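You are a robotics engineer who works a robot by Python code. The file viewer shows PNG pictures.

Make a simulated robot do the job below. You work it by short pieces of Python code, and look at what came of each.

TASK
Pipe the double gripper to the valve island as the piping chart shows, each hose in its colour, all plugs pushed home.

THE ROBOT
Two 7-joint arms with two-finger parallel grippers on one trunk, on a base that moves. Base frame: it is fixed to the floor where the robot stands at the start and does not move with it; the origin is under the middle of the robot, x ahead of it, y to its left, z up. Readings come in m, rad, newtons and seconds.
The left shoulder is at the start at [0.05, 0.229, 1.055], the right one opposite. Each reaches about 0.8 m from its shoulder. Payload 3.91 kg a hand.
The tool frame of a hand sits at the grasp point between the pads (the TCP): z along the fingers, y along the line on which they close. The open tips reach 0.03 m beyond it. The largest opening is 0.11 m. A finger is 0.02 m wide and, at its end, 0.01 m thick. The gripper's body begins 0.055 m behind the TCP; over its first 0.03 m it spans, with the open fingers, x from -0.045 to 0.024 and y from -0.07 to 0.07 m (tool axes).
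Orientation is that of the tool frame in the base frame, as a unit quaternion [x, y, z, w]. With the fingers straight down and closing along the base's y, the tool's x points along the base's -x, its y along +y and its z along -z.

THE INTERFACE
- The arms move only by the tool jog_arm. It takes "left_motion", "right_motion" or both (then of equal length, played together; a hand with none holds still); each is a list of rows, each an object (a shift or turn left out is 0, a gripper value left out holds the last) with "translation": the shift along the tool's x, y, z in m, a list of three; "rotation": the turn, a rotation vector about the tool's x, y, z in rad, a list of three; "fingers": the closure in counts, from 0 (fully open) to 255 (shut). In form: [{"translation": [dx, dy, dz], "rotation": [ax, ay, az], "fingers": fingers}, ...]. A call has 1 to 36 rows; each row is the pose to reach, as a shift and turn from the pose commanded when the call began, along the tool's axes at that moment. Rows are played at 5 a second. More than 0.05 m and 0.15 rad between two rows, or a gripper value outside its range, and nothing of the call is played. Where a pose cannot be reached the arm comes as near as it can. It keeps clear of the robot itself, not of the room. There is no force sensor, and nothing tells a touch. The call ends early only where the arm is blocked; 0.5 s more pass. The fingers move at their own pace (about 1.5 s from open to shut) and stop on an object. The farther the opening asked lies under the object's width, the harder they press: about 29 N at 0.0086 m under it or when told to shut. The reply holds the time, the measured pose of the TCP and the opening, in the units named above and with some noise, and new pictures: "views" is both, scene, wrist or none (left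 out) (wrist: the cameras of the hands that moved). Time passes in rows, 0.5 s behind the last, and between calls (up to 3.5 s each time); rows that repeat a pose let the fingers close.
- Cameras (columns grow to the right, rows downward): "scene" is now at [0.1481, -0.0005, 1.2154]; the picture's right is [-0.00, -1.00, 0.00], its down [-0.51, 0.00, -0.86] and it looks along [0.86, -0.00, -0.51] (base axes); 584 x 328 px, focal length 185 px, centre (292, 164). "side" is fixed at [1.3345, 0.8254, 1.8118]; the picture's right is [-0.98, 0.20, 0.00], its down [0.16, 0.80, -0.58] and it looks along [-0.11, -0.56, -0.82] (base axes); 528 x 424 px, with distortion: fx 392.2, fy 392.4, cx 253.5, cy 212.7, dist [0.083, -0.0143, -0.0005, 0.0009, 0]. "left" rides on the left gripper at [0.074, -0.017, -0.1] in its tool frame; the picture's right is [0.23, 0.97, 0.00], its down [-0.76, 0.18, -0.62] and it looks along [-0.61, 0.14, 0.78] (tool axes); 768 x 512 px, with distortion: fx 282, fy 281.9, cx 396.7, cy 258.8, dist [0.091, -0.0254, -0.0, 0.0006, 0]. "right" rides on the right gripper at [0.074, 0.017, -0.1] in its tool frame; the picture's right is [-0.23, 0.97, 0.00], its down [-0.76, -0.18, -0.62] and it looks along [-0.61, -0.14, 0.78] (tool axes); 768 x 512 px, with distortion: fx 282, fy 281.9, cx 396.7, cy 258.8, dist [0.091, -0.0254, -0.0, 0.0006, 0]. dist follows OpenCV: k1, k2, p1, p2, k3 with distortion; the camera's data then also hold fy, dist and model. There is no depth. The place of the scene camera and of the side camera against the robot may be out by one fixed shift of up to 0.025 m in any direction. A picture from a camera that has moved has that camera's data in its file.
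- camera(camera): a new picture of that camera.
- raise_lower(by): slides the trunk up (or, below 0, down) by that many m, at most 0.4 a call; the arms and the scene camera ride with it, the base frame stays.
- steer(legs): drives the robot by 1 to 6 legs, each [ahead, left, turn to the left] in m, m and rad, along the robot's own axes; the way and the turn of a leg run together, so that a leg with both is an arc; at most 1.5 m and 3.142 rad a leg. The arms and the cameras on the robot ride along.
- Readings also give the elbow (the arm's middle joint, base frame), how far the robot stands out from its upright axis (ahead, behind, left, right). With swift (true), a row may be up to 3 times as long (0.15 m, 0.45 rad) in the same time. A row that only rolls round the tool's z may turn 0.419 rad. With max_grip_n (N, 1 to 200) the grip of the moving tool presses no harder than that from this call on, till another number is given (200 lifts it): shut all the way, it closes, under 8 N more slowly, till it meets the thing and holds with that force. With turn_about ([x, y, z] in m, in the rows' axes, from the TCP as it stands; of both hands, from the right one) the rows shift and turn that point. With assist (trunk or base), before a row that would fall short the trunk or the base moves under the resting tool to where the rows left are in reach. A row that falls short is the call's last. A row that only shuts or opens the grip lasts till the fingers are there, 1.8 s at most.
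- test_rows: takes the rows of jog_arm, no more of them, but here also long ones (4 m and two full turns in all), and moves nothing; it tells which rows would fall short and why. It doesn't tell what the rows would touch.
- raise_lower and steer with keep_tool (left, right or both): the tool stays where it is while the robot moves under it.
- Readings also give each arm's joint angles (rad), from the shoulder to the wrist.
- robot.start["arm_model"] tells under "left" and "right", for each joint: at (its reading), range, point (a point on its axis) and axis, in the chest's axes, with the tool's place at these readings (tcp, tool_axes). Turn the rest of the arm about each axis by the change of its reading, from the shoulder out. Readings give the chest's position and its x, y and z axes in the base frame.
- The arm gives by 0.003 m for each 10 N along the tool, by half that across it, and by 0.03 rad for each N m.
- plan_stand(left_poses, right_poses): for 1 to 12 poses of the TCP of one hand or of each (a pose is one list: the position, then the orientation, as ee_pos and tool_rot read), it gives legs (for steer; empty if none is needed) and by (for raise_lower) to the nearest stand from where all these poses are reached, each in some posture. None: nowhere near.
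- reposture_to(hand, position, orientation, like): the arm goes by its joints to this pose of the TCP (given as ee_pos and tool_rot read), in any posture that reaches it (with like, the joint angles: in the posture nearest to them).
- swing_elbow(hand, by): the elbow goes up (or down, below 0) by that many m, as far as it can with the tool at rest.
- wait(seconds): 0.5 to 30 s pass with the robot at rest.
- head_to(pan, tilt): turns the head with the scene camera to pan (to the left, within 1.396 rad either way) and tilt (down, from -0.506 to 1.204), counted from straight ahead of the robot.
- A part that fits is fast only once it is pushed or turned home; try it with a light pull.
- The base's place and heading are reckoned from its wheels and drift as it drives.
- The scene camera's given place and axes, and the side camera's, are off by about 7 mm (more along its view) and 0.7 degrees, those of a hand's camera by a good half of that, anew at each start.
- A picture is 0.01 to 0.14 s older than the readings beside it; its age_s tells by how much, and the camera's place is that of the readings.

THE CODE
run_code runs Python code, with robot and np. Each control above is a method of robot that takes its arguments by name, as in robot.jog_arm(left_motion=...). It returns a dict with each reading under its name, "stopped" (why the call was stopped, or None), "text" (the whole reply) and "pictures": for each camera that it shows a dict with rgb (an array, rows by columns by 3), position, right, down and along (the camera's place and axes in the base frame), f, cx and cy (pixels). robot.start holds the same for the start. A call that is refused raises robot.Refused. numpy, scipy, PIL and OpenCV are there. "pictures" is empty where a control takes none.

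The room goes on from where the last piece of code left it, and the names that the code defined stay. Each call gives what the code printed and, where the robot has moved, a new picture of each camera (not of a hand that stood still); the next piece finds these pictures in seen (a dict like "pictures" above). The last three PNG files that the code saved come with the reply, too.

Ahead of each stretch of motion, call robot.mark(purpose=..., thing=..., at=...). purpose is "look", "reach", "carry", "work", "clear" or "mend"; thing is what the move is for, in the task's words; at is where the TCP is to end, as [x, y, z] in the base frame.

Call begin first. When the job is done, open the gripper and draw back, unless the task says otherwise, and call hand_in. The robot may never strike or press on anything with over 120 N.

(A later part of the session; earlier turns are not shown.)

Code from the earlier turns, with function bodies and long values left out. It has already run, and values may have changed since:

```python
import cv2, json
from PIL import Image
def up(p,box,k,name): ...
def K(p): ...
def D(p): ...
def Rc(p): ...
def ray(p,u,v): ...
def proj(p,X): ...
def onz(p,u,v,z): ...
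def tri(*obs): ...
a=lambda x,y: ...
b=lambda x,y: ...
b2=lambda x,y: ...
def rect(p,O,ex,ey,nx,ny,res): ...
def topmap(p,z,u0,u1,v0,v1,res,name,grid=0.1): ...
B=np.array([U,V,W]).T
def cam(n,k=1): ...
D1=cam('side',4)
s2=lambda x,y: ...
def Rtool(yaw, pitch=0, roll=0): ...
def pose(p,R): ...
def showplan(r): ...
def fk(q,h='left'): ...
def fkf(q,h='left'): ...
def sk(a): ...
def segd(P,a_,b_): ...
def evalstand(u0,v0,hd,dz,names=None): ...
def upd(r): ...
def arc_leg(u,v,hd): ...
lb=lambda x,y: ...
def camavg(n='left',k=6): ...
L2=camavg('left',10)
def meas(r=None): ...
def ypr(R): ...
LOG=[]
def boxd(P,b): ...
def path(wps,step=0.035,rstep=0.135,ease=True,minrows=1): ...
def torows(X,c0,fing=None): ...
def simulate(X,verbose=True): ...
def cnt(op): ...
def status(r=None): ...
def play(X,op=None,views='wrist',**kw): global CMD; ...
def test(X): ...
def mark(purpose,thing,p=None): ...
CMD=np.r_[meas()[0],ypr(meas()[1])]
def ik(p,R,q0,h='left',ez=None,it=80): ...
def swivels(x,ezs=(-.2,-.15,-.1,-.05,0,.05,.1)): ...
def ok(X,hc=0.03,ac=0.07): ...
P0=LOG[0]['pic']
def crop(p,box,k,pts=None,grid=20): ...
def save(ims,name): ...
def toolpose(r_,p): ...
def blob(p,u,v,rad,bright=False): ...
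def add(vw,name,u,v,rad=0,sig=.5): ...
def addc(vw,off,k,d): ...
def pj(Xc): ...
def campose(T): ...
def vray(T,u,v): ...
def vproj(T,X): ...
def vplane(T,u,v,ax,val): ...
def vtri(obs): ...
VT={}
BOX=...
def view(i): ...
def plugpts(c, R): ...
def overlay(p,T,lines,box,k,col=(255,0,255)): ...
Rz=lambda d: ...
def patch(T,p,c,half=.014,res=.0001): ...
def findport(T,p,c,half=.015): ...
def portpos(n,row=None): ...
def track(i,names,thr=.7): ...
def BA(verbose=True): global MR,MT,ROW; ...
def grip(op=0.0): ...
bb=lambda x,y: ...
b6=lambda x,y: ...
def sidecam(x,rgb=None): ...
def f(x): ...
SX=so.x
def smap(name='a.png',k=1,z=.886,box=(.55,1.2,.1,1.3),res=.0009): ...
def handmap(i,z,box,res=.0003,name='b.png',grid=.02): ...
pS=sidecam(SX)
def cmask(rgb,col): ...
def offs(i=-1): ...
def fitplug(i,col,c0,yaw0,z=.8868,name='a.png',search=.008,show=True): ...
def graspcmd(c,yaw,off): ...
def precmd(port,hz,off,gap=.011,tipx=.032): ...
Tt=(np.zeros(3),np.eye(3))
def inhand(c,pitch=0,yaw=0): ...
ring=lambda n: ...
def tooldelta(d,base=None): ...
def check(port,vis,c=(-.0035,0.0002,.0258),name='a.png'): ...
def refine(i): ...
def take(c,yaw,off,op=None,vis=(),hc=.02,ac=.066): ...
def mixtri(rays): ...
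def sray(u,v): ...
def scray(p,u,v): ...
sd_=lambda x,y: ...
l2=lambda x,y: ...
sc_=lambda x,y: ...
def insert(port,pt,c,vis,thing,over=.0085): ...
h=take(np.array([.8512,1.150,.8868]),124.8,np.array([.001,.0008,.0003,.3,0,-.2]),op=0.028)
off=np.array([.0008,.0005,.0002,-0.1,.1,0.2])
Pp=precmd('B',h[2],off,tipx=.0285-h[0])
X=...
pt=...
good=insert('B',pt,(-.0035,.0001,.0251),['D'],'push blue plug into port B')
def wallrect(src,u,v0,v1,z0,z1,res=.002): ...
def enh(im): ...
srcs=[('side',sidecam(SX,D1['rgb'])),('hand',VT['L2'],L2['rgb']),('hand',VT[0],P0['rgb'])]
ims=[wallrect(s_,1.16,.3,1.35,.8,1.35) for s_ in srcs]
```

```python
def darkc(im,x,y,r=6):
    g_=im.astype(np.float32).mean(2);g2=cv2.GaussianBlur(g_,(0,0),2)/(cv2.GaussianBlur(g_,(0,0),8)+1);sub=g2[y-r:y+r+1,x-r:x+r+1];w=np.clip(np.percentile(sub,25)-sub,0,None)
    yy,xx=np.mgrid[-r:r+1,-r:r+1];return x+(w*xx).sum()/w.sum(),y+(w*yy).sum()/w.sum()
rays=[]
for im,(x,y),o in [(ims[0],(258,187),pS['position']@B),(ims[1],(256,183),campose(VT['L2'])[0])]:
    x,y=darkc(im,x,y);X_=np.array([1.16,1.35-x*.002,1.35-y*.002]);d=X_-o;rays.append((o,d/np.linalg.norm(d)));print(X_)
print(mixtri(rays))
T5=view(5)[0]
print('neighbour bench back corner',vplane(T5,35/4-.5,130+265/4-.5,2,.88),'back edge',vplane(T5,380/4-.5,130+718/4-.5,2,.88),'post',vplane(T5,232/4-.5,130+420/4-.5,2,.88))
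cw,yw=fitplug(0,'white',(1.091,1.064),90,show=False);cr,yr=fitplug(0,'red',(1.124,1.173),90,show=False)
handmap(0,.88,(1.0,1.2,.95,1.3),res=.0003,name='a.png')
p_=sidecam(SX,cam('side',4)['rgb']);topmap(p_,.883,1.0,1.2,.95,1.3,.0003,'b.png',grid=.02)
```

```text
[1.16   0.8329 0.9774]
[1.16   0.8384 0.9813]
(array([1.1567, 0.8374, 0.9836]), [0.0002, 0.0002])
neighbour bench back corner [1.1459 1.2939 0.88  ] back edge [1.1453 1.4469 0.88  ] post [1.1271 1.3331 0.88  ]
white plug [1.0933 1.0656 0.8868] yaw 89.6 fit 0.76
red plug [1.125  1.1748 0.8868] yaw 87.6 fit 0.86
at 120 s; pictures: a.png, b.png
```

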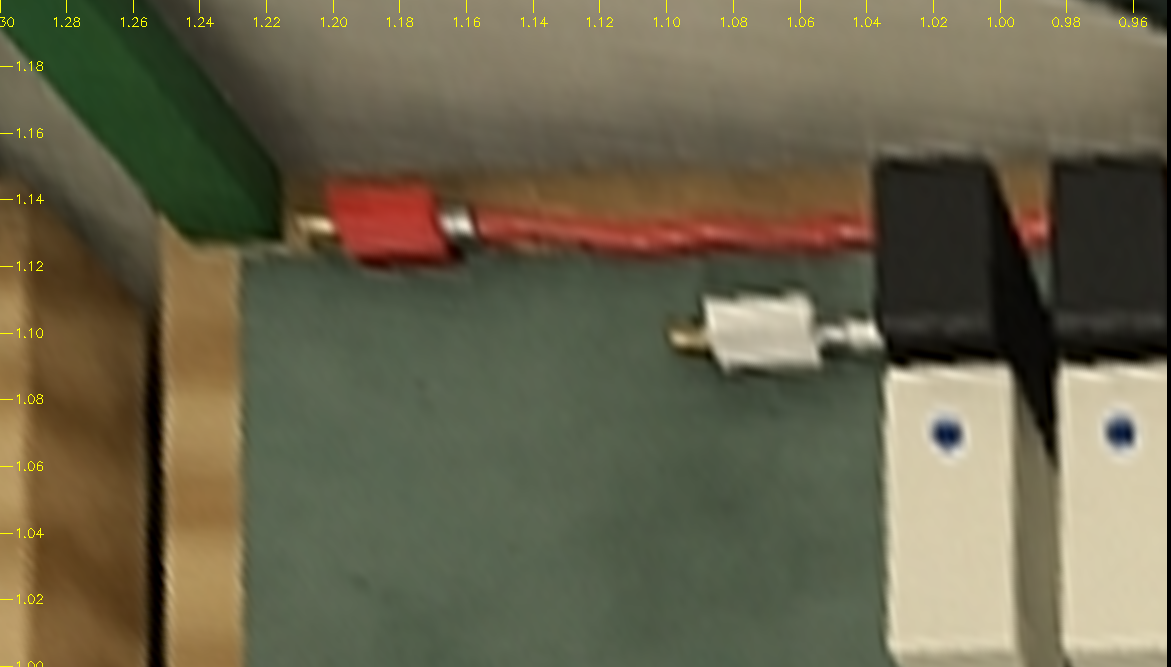

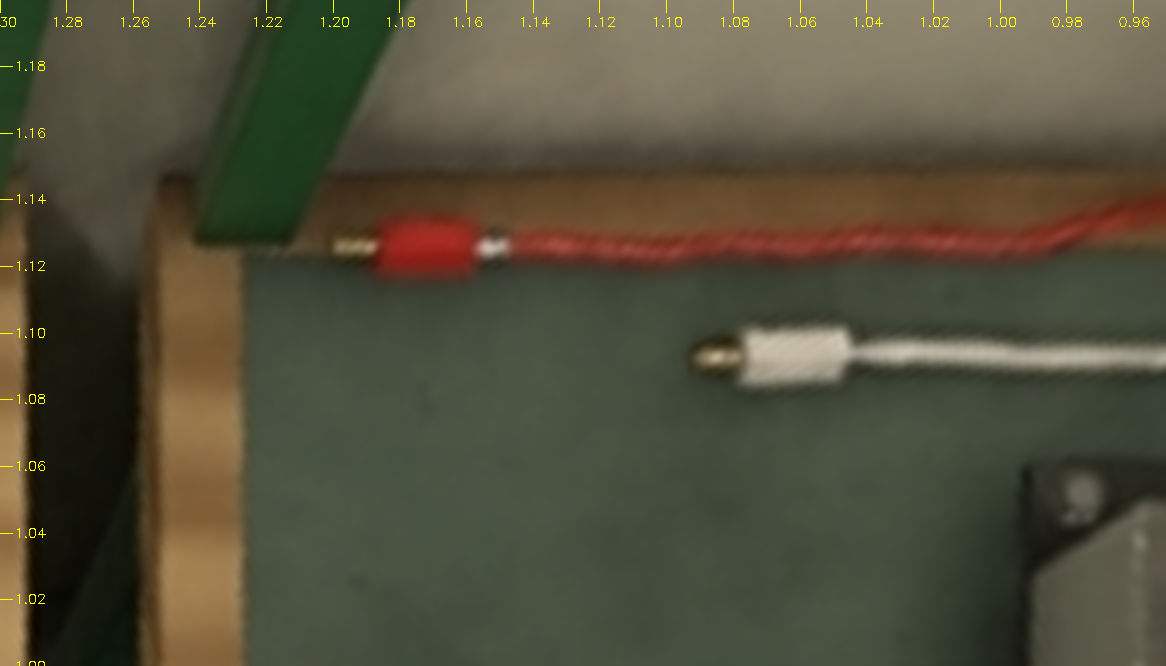

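```python
BOX['wall']=([1.156,-1,0],[2,3,3]);BOX['post']=([1.126,1.211,0],[1.2,1.243,3]);BOX['island']=([.911,.78,.8],[1.04,.985,.993]);BOX['sign']=([1.11,0,1.28],[1.2,1.3,1.7])
def gpose(c,yaw,pitch,roll,hx=-.003,hz=.025): return np.r_[np.array(c)-Rtool(yaw,pitch,roll)@np.array([hx,0,hz]),yaw,pitch,roll]
Gw=gpose([1.092,1.064,.8868],90,0,-7,hz=.0265);print(Gw)
H=Gw+[-.003,0,.026,0,0,0]
Xa=path([CMD+[-.008,0,.025,0,0,0],[.895,1.01,.985,25,0,0],[1.02,1.075,.975,78,0,-6],H,Gw],step=.04)
test(Xa)
for up_ in ([[1.08,1.09,.97,88,0,-12],[1.04,1.18,1.18,75,10,-35],[.98,1.22,1.45,60,25,-60]],
            [[1.08,1.09,.97,85,5,-10],[1.04,1.18,1.18,55,35,-10],[.98,1.22,1.45,35,70,0]]):
    X=path([CMD+[-.008,0,.025,0,0,0],[1.02,1.075,.975,78,0,-6],Gw]+up_,step=.12,rstep=.3,ease=False);test(X)
```

```text
[ 1.0888  1.061   0.9131 90.      0.     -7.    ]
rows 15 ikerr 0.0000 arm-chart 0.243@0 hand-chart 0.170@0 fing-chart 0.270@0 island 0.029@0 block 0.136@0 dg 0.092@0 wall 0.014@14 post 0.106@14 sign 0.188@10 elbow z 1.18 q [ 0.96  1.51 -1.44  0.63  1.94 -1.15  1.58]
every row is in reach
rows 11 ikerr 0.0000 arm-chart 0.265@5 hand-chart 0.193@0 fing-chart 0.301@0 island 0.033@5 block 0.167@0 dg 0.126@0 wall 0.017@5 post 0.063@7 sign 0.061@7 elbow z 1.34 q [ 0.89  2.27 -0.38  0.68  2.02 -1.37  0.53]
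every row is in reach
rows 11 ikerr 0.0000 arm-chart 0.274@5 hand-chart 0.194@0 fing-chart 0.304@0 island 0.036@0 block 0.169@0 dg 0.128@0 wall 0.024@5 post 0.068@7 sign 0.048@7 elbow z 1.36 q [ 0.9   2.43 -0.63  1.34  1.16 -1.18  0.76]
every row is in reach
at 120 s; pictures: scene, side
```

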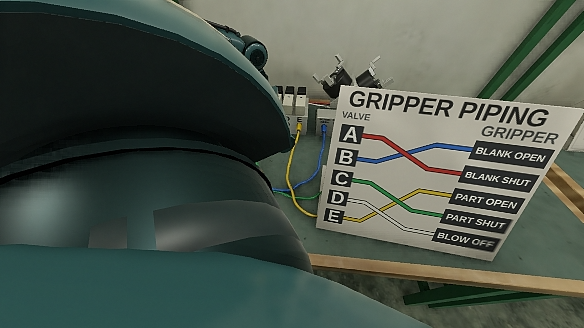

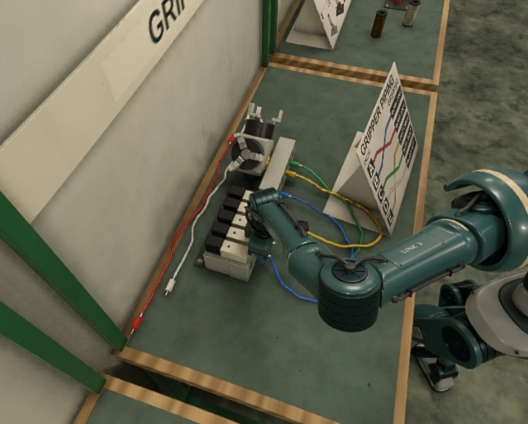

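```python
X=path([CMD+[-.008,0,.025,0,0,0],[.892,1.03,.985,25,0,0],[1.02,1.08,.975,78,0,-6],H],step=.04)
print([round(boxd(np.array([[sx,sy,.03] for sx in(-.01,.01) for sy in(-.024,.024)])@Rtool(*x[3:]).T+x[:3],([.912,.78,.8],[1.04,.993,.955])),3) for x in X])
if ok(X):
    mark('reach','white hose plug',Gw);r=play(X,op=0.024)
    cw,yw=fitplug(len(LOG)-1,'white',(1.092,1.064),90);print(offs())
    cr,yr=fitplug(len(LOG)-1,'red',(1.124,1.174),90,name='b.png')
    handmap(len(LOG)-1,.883,(1.02,1.18,.98,1.26),name='c.png')
```

```text
[np.float64(0.017), np.float64(0.015), np.float64(0.01), np.float64(0.008), np.float64(0.022), np.float64(0.027), np.float64(0.037), np.float64(0.046), np.float64(0.054), np.float64(0.062), np.float64(0.067), np.float64(0.072), np.float64(0.072), np.float64(0.064), np.float64(0.063)]
rows 15 ikerr 0.0000 arm-chart 0.243@0 hand-chart 0.171@0 fing-chart 0.271@0 island 0.028@0 block 0.136@0 dg 0.091@0 wall 0.017@14 post 0.105@13 sign 0.187@11 elbow z 1.20 q [ 1.01  1.57 -1.4   0.71  1.86 -1.2   1.63]
every row is in reach
t 123.1 pos [1.0862 1.0613 0.9389] ypr [90.31  0.36 -6.86] cmd [ 1.0858  1.061   0.9391 90.      0.     -7.    ] open 0.0238 
 q [1.009, 1.571, -1.396, 0.716, 1.857, -1.197, 1.637] elbow [0.7713 1.0578 1.1961] chest [0.2929 0.8001 1.2035] arm-chart 0.264
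  ! left joints allow a turn about the tool's z of [4.538, -1.222]
LOG 62
white plug [1.0915 1.0646 0.8868] yaw 91.0 fit 0.67
[0.0006 0.0006 0.0001 0.3208 0.3408 0.0179]
red plug [1.116  1.166  0.8868] yaw 74.0 fit -1.00
at 123 s; pictures: scene, left, side, a.png, b.png, c.png
```

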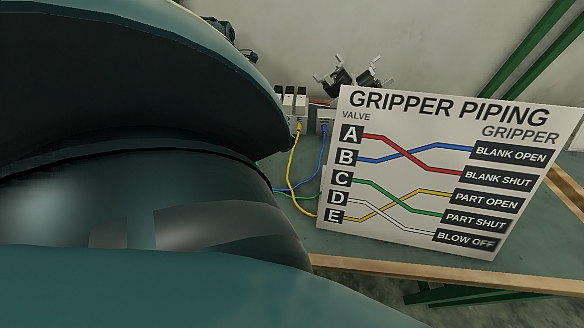

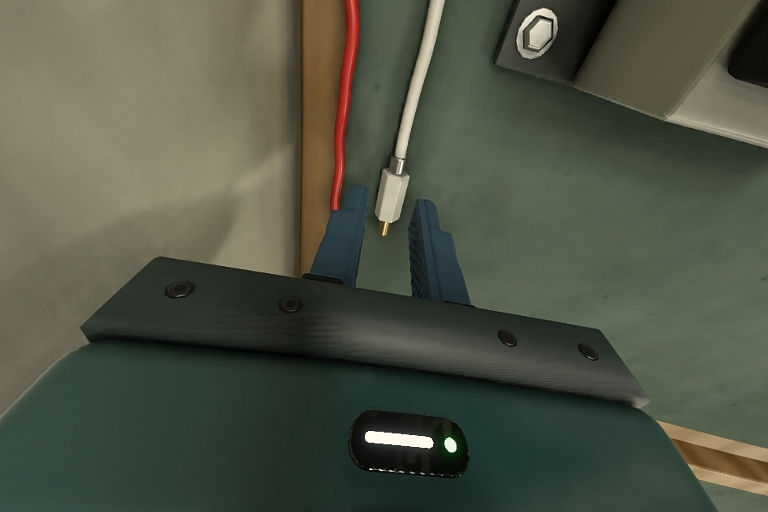

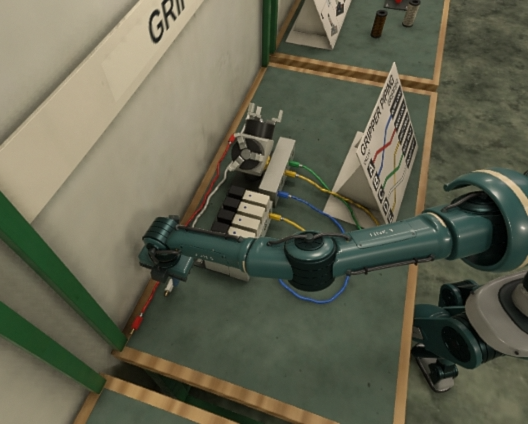

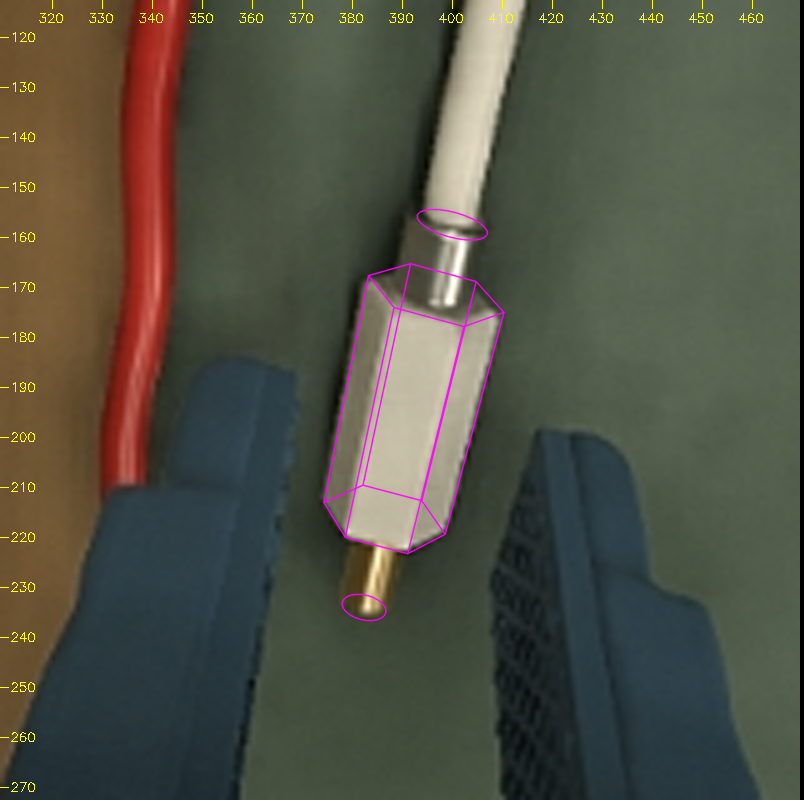

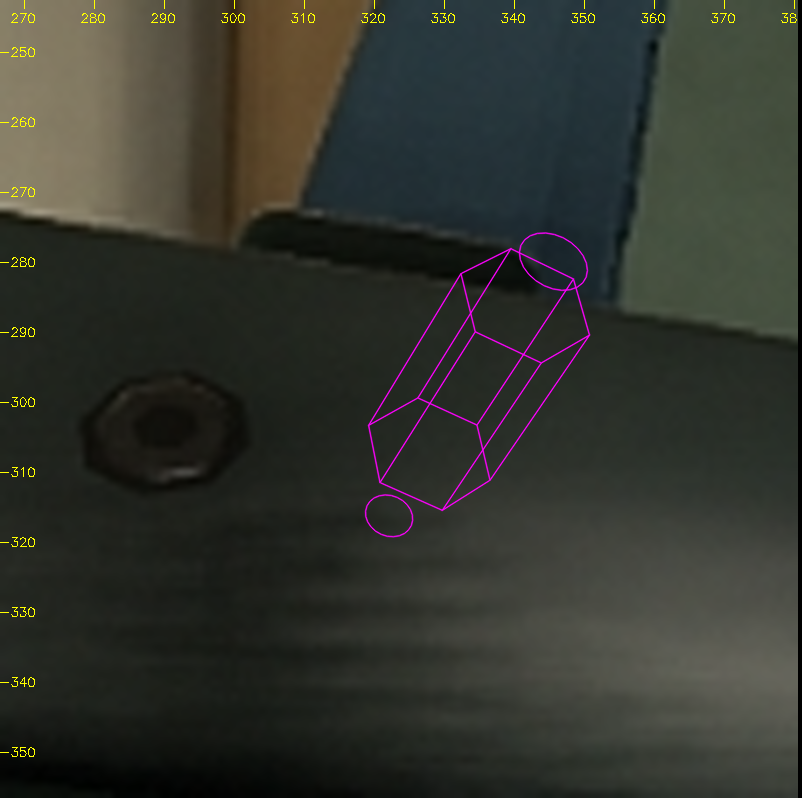

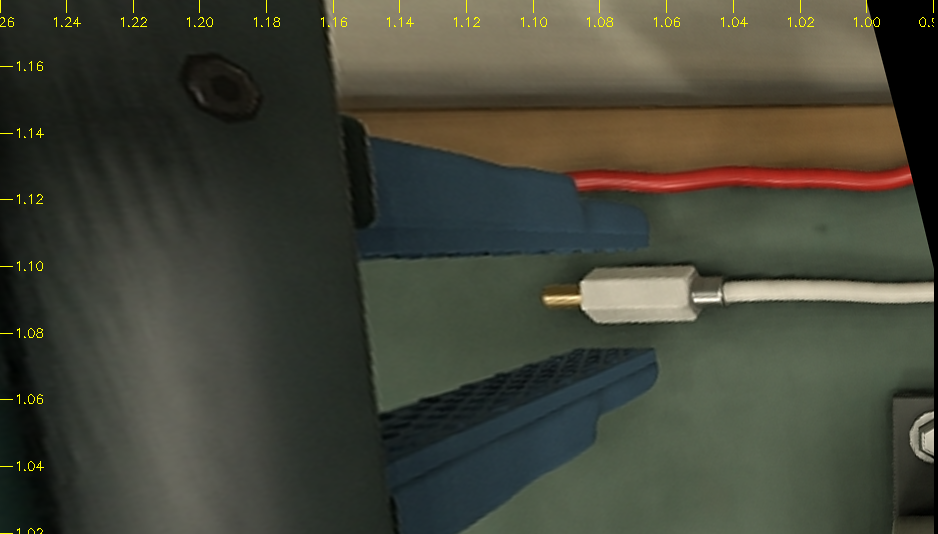

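```python
G=gpose(cw,90.5,0,-6.5,hz=.026)-offs();X=path([G],step=.018)
if ok(X):
    play(X,op=0.024,views='none');r=grip(0.0);assert 0.012<r['left_opening']<0.0175
    T,_=view(-1);h=(cw-T[0])@T[1];print(h,ypr(T[1]))
    save([crop(LOG[-1]['pic'],(345,165,425,295),8),overlay(LOG[-1]['pic'],Tt,inhand([h[0],0,h[2]]),(345,165,425,295),8)],'a.png')
    X=path([[1.08,1.09,.97,86,4,-9],[1.04,1.18,1.18,60,33,-10],[.99,1.22,1.44,40,68,0]],step=.04);test(X)
```

```text
rows 2 ikerr 0.0000 arm-chart 0.259@1 hand-chart 0.415@0 fing-chart 0.505@0 island 0.034@1 block 0.246@1 dg 0.186@0 wall 0.014@1 post 0.106@1 sign 0.225@0 elbow z 1.18 q [ 0.96  1.51 -1.44  0.63  1.96 -1.15  1.58]
every row is in reach
t 123.9 pos [1.0878 1.062  0.9132] ypr [90.39  0.12 -6.58] cmd [ 1.088   1.061   0.9125 90.1792 -0.3408 -6.5179] open 0.0238 
 q [0.955, 1.503, -1.428, 0.616, 1.939, -1.155, 1.581] elbow [0.7791 1.0433 1.1824] chest [0.2928 0.8002 1.2035] arm-chart 0.258
  ! left joints allow a turn about the tool's z of [4.538, -1.396]
LOG 63
t 124.4 pos [1.0879 1.0618 0.9131] ypr [90.39  0.12 -6.58] cmd [ 1.088   1.061   0.9125 90.1792 -0.3408 -6.5179] open 0.0148 
 q [0.955, 1.503, -1.428, 0.616, 1.939, -1.155, 1.583] elbow [0.7792 1.0432 1.1823] chest [0.2929 0.8002 1.2035] arm-chart 0.258
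  ! left joints allow a turn about the tool's z of [4.538, -1.396]
LOG 64
[-0.0031 -0.0001  0.026 ] [90.3585  0.1482 -6.6156]
rows 16 ikerr 0.0000 arm-chart 0.265@0 hand-chart 0.394@5 fing-chart 0.502@2 island 0.034@0 block 0.254@0 dg 0.194@0 wall 0.018@0 post 0.064@5 sign 0.041@6 elbow z 1.37 q [ 0.83  2.42 -0.63  1.3   1.15 -1.22  0.84]
every row is in reach
at 124 s; pictures: scene, left, side, a.png
```

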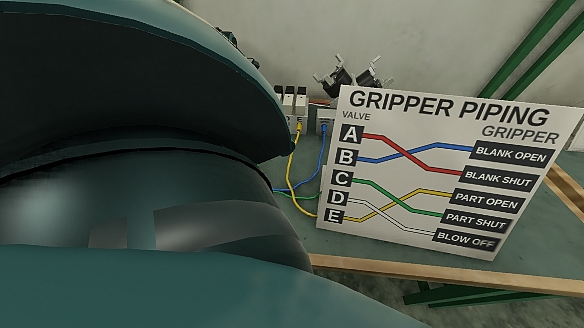

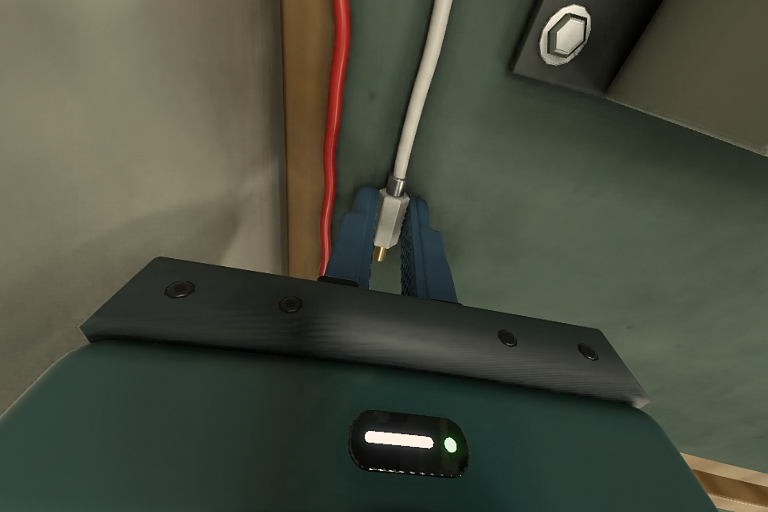

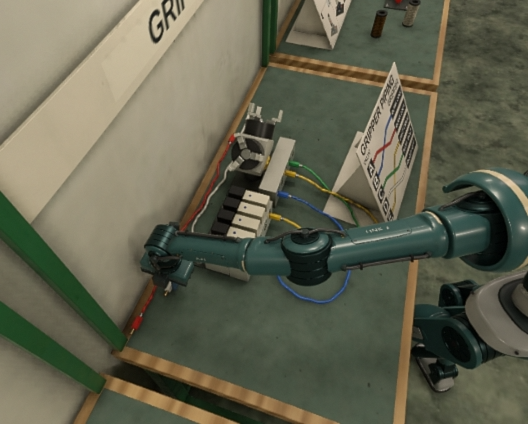

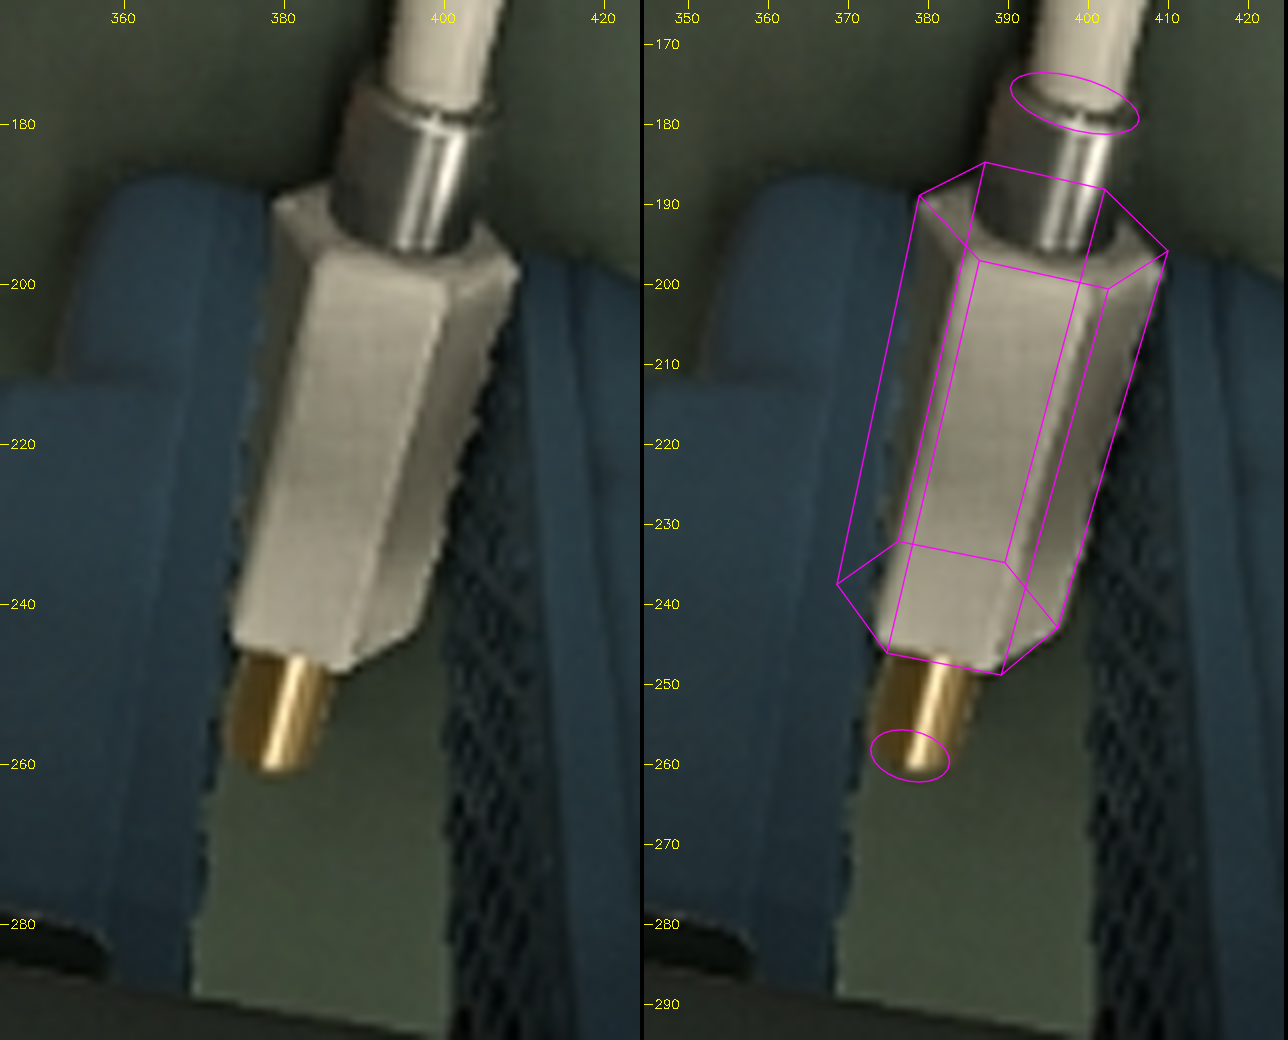

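```python
hw_=h.copy()
X=path([[1.08,1.09,.97,86,4,-9],[1.03,1.18,1.18,60,33,-10],[.985,1.22,1.44,40,68,0]],step=.033)
if ok(X):
    mark('carry','white hose from behind the island',X[-1]);r=play(X)
    p_=smap('a.png')
```

```text
rows 19 ikerr 0.0000 arm-chart 0.264@0 hand-chart 0.390@6 fing-chart 0.501@4 island 0.034@0 block 0.252@0 dg 0.193@0 wall 0.017@0 post 0.067@5 sign 0.050@7 elbow z 1.37 q [ 0.82  2.45 -0.66  1.32  1.18 -1.2   0.85]
every row is in reach
t 128.7 pos [0.9842 1.2179 1.442 ] ypr [39.26 68.25  1.16] cmd [ 0.985  1.22   1.44  40.    68.     0.   ] open 0.0148 
 q [0.922, 2.334, -0.546, 1.323, 1.012, -1.332, 0.791] elbow [0.6069 1.153  1.3424] chest [0.2932 0.8004 1.204 ] arm-chart 0.280
  ! left joints allow a turn about the tool's z of [3.84, -3.491]
LOG 65
at 129 s; pictures: scene, left, side, a.png
```

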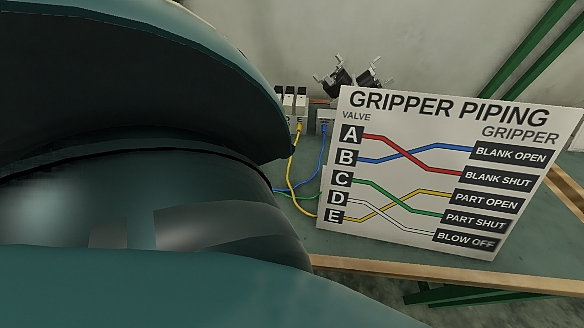

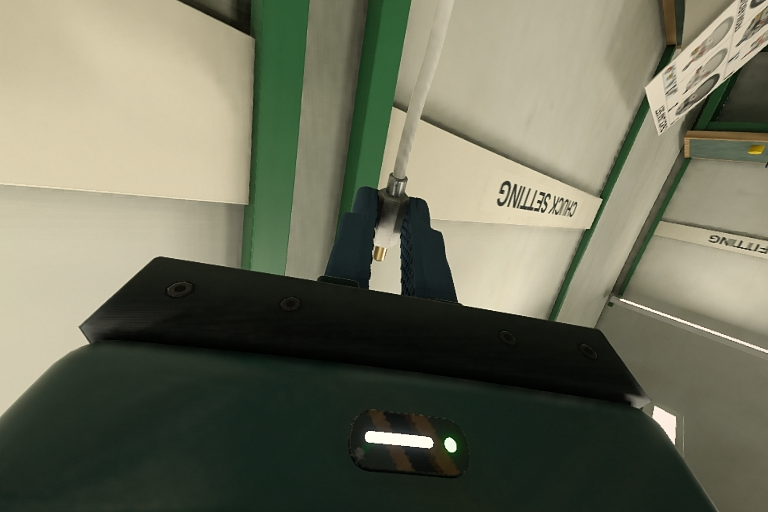

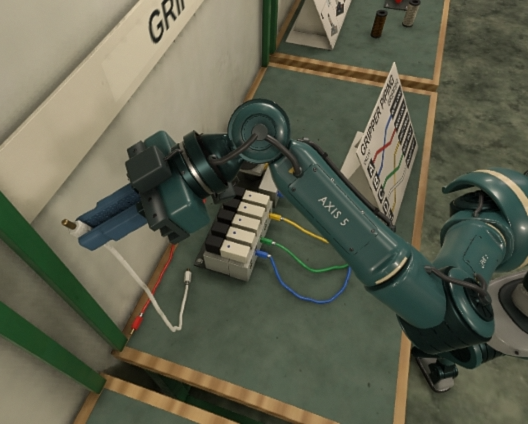

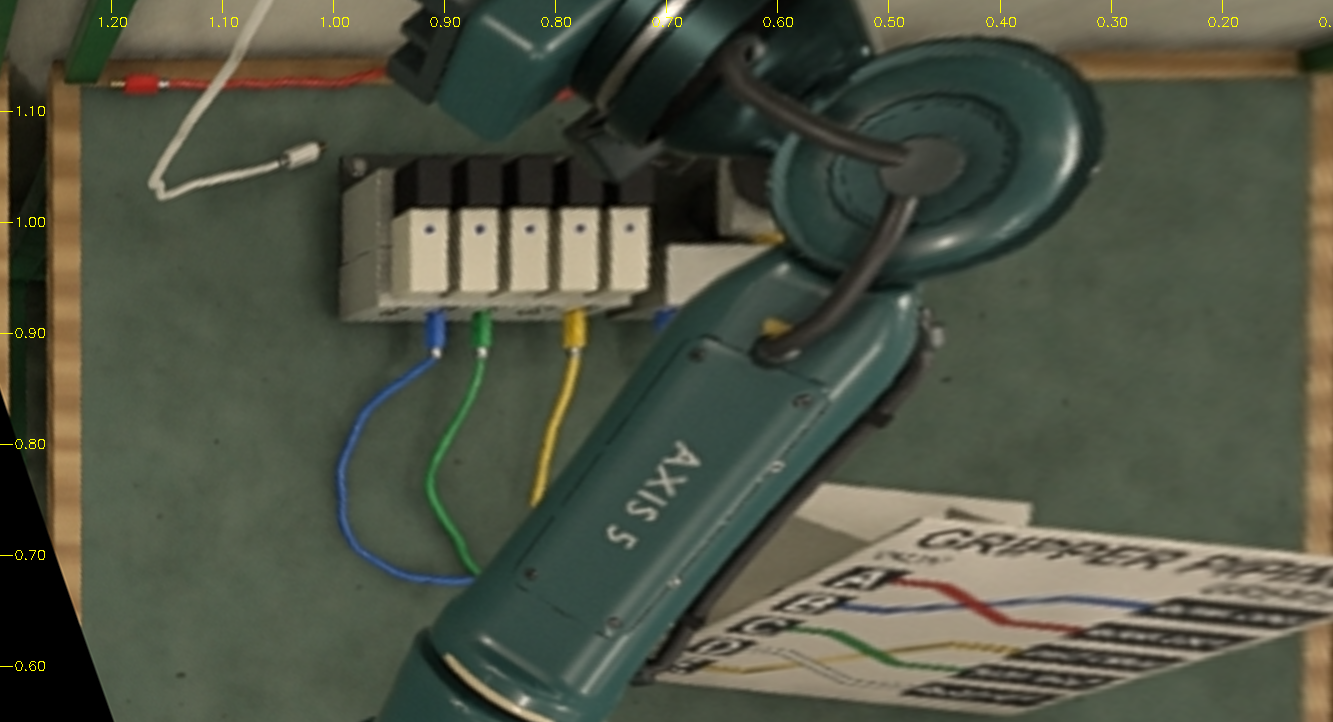

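```python
for w in ([[.88,1.22,1.45,35,65,0],[.80,1.14,1.34,25,50,0],[.80,1.02,1.14,10,22,0],[.825,.92,1.03,0,5,0]],
          [[.88,1.20,1.45,30,55,0],[.82,1.12,1.32,20,40,0],[.815,1.02,1.14,10,15,0],[.83,.92,1.03,0,3,0]]):
    X=path(w,step=.035);
    if ok(X): break
else: X=None
if X is not None:
    mark('carry','white hose plug to BLOW OFF',precmd('g5',.026,np.zeros(6)));r=play(X)
    p_=smap('a.png')
```

```text
rows 21 ikerr 0.0000 arm-chart 0.204@20 hand-chart 0.135@20 fing-chart 0.215@20 island 0.106@20 block 0.186@20 dg 0.130@20 wall 0.186@0 post 0.167@0 sign 0.140@0 elbow z 1.20 q [ 1.61  2.13 -1.54  2.24  1.52 -1.6   1.06]
every row is in reach
t 133.7 pos [0.8242 0.9204 1.0296] ypr [0.02 5.11 0.4 ] cmd [ 0.825  0.92   1.03  -0.     5.     0.   ] open 0.0147 
 q [1.616, 2.121, -1.534, 2.239, 1.518, -1.609, 1.066] elbow [0.6458 1.1703 1.1951] chest [0.2911 0.8002 1.201 ] arm-chart 0.211
  ! left joints allow a turn about the tool's z of [4.014, -1.92]
LOG 66
at 134 s; pictures: scene, left, side, a.png
```

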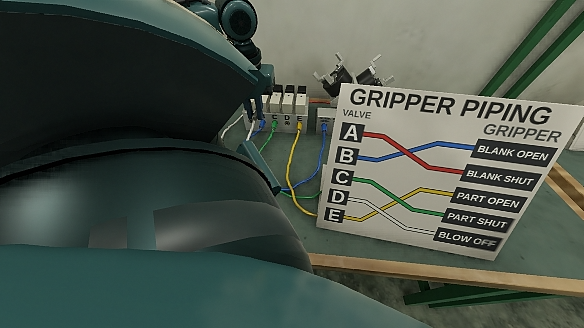

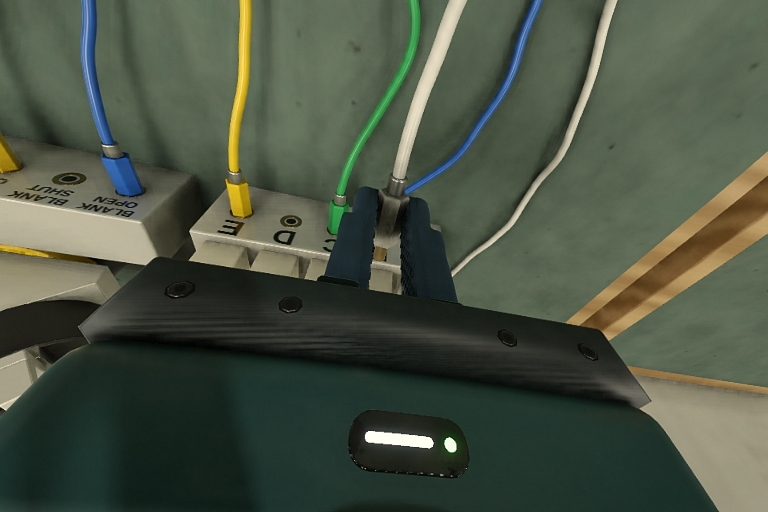

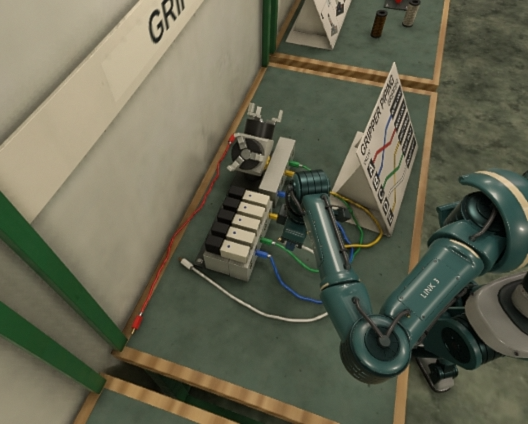

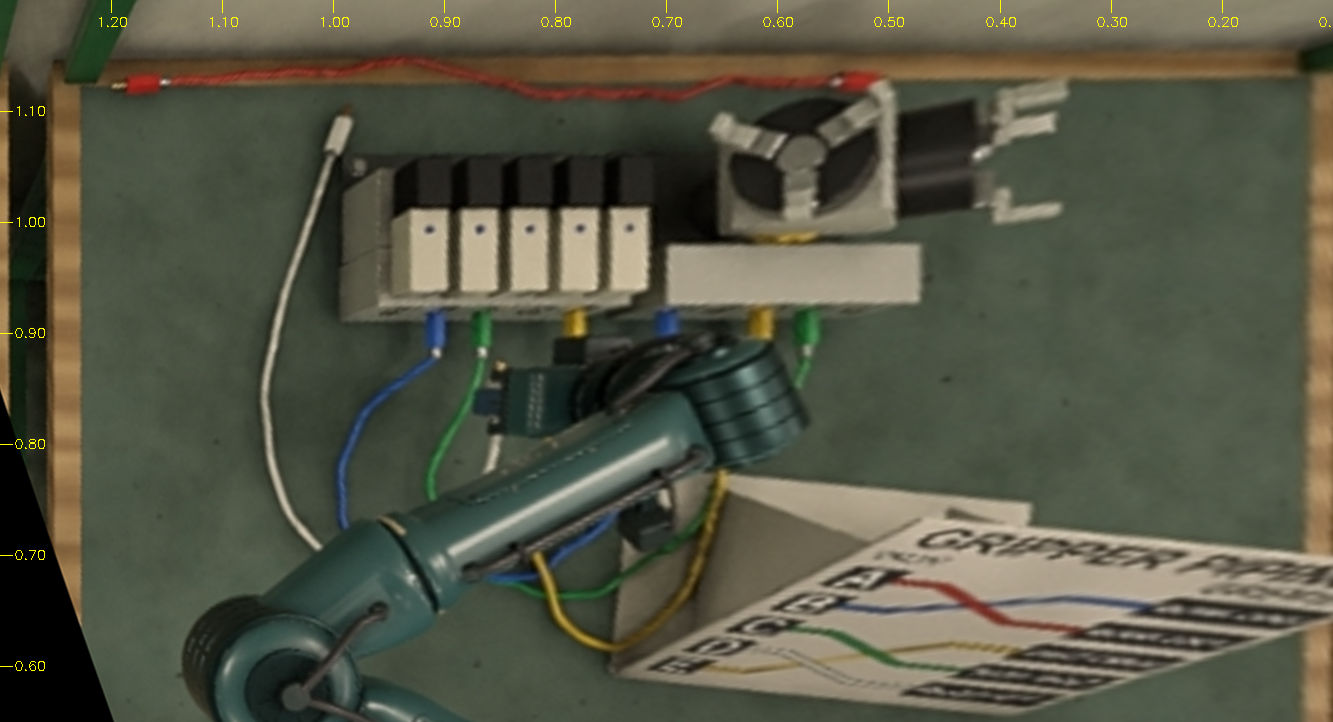

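```python
off=np.array([.002,.0004,-.0028,0.2,0.1,0.35])
Pp=precmd('g5',hw_[2],off,tipx=.0285-hw_[0]);print(Pp)
X=path([[.84,.82,.995,0,0,0],[.846,.70,.985,0,0,0],[.846,.60,.975,0,0,0],[.852,.567,.955,0,0,0],Pp],step=.03)
if ok(X,hc=.02):
    r=play(X)
    pt=check('g5',['g2'],c=(hw_[0],0,hw_[2]))
    p_=smap('b.png')
```

```text
[ 0.8704  0.5655  0.9502  0.2773 -0.1    -0.35  ]
rows 15 ikerr 0.0000 arm-chart 0.095@12 hand-chart 0.023@5 fing-chart 0.100@9 island 0.055@6 block 0.050@14 dg 0.035@14 wall 0.240@14 post 0.367@0 sign 0.281@1 elbow z 1.19 q [ 1.51  0.9  -1.67  1.4   1.56 -1.41  1.45]
every row is in reach
t 137.9 pos [0.8718 0.5663 0.9475] ypr [ 0.07 -0.    0.  ] cmd [ 0.8704  0.5655  0.9502  0.2773 -0.1    -0.35  ] open 0.0147 
 q [1.534, 0.894, -1.719, 1.391, 1.578, -1.395, 1.452] elbow [0.8148 0.8555 1.1902] chest [0.2912 0.8001 1.2009] arm-chart 0.100
  ! left joints allow a turn about the tool's z of [4.363, -1.571]
LOG 67
g2 0.93 [0.7 0.1]; 
port in tool [-0.0432  0.0009  0.026 ] off [ 0.0014 -0.0002 -0.0028 -0.1957  0.1475  0.3571] shoulder gap 25.4 mm
at 138 s; pictures: scene, left, side, a.png, b.png
```

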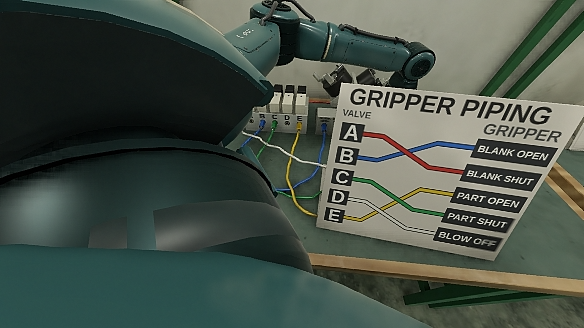

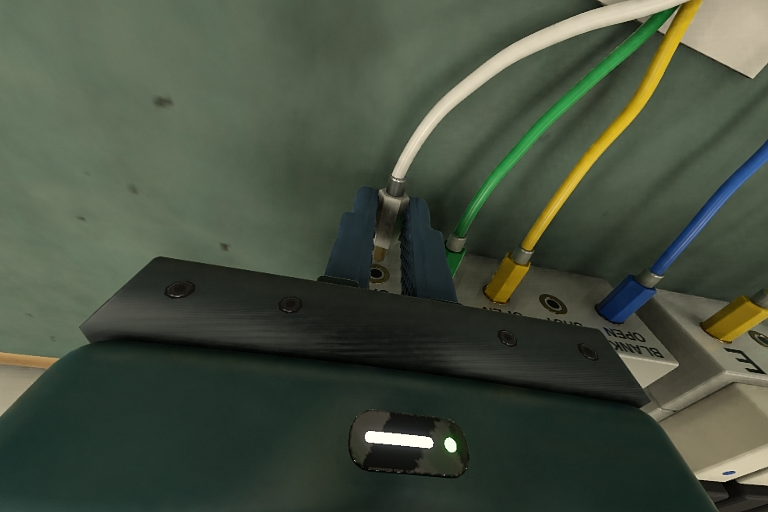

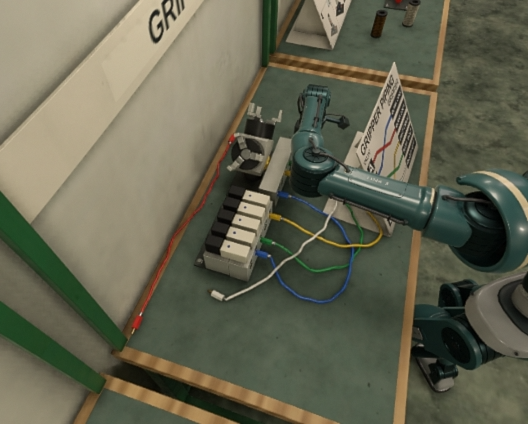

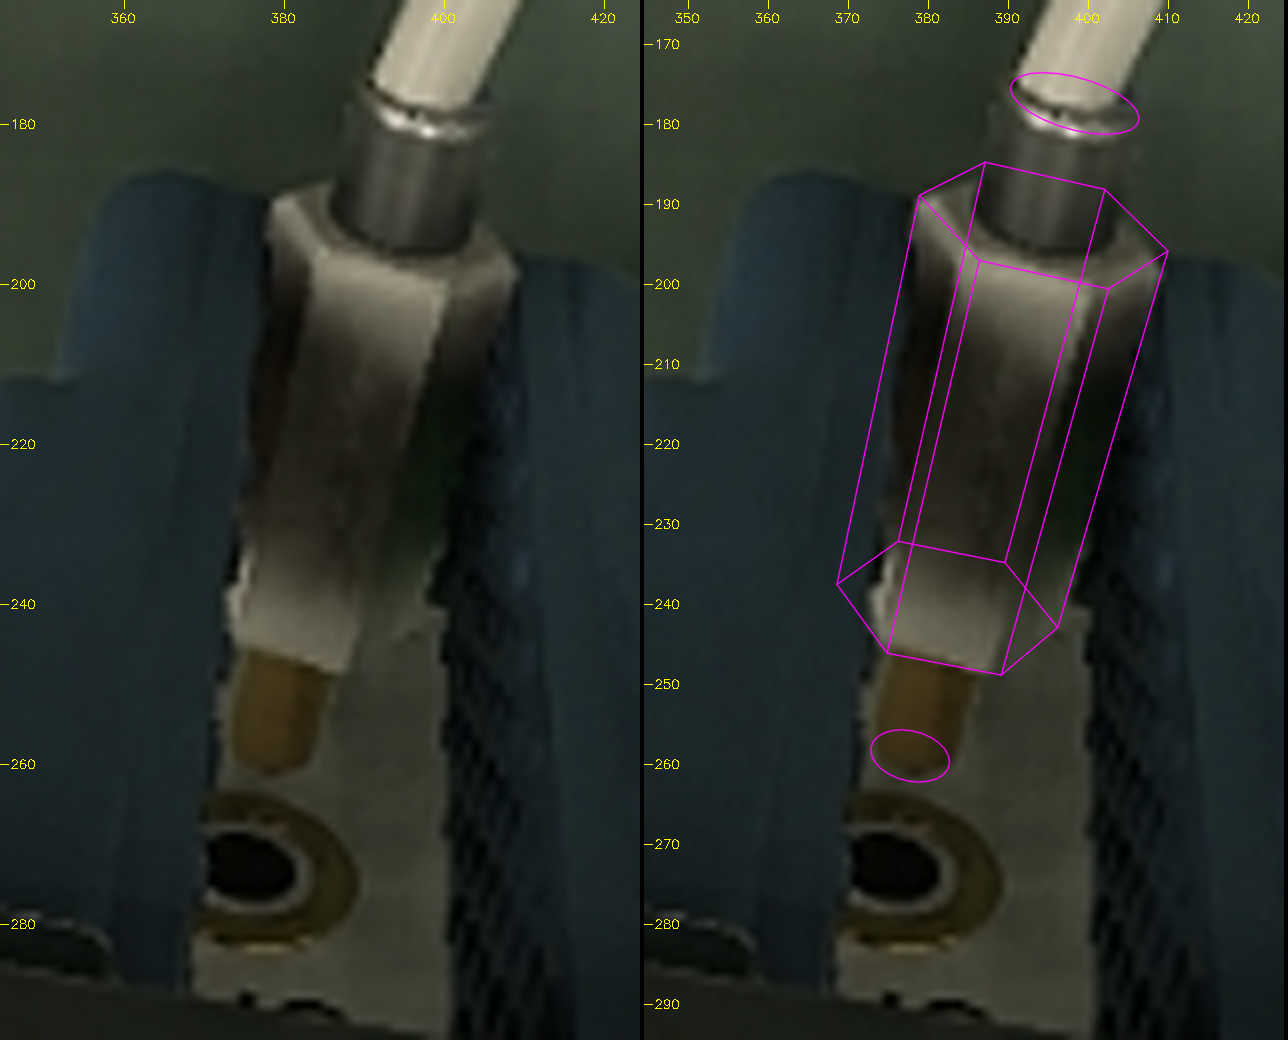

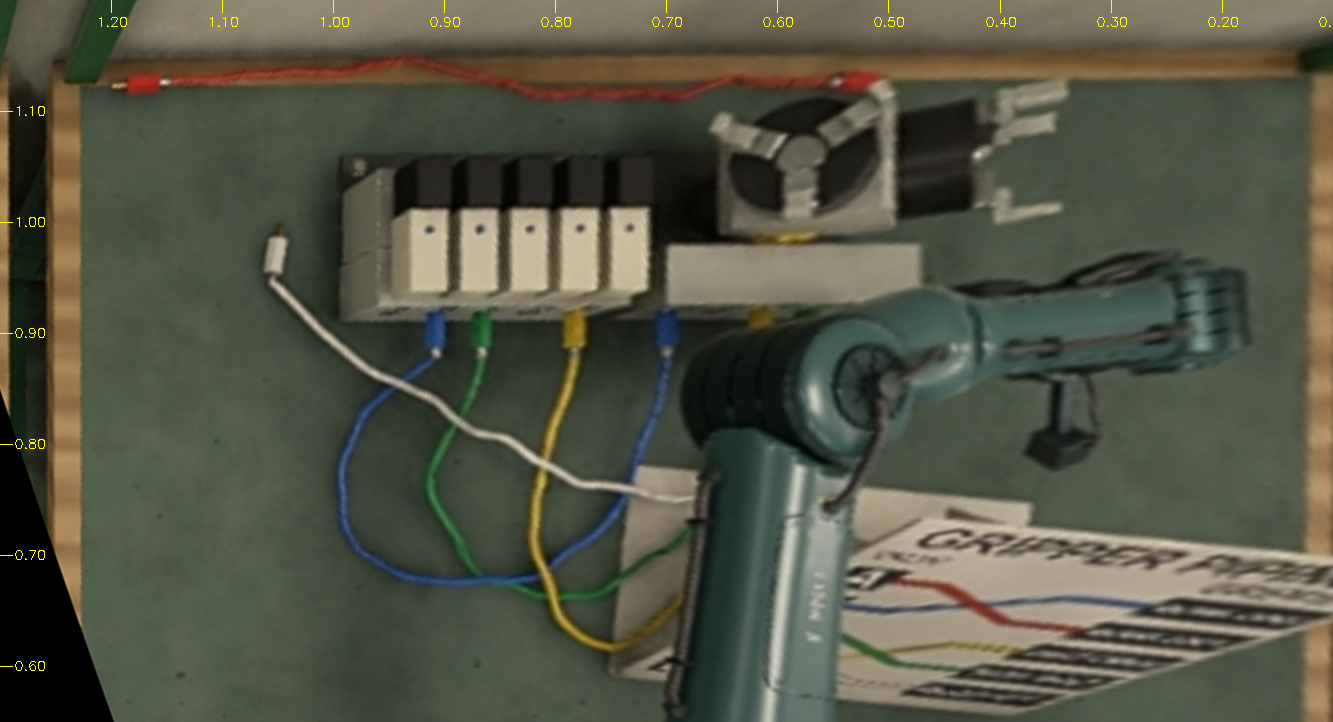

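```python
good=insert('g5',pt,(-.0031,.0002,.026),['g2'],'push white plug into BLOW OFF')
if good:
    mark('clear','white hose plug',CMD+[0,0,.03,0,0,0]);r=grip(0.027)
    p_=smap('c.png')
```

```text
t 139.6 pos [0.897  0.5661 0.9471] ypr [ 0.07 -1.    0.21] cmd [ 0.9041  0.5664  0.9501  0.2773 -0.1    -0.35  ] open 0.0147 
 q [1.518, 0.867, -1.698, 1.255, 1.609, -1.408, 1.337] elbow [0.8129 0.8482 1.1877] chest [0.2904 0.801  1.2005] arm-chart 0.107
  ! left joints allow a turn about the tool's z of [4.189, -1.571]
LOG 68
g2 0.93 [ 0.2 -0.8]; 
port in tool [-0.018   0.0001  0.0263] off [-0.0066 -0.0003 -0.0021 -0.2102 -0.889   0.55  ] shoulder gap 0.2 mm
t 140.4 pos [0.8966 0.5663 0.9467] ypr [ 0.32 -0.14 -0.39] cmd [ 0.8936  0.5663  0.9502  0.2773 -0.1    -0.35  ] open 0.0147 
 q [1.52, 0.885, -1.696, 1.295, 1.587, -1.398, 1.368] elbow [0.8164 0.8538 1.188 ] chest [0.2931 0.8011 1.2014] arm-chart 0.110
  ! left joints allow a turn about the tool's z of [4.363, -1.571]
LOG 69
g2 0.93 [ 0.2 -1.9]; 
port in tool [-0.018   0.0002  0.0263] off [ 0.0034 -0.0001 -0.0025  0.0401  0.0272 -0.0356] shoulder gap 0.2 mm
moved under pull 0.00 mm; lag push -8.0 pull 2.0
t 141.0 pos [0.896  0.5676 0.9475] ypr [ 0.32 -0.17  0.19] cmd [ 0.8936  0.5663  0.9502  0.2773 -0.1    -0.35  ] open 0.0267 
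 q [1.522, 0.881, -1.7, 1.293, 1.587, -1.405, 1.37] elbow [0.8144 0.8516 1.1879] chest [0.2914 0.8001 1.2009] arm-chart 0.107
  ! left joints allow a turn about the tool's z of [4.363, -1.571]
LOG 70
at 141 s; pictures: scene, left, side, a.png, b.png, c.png
```

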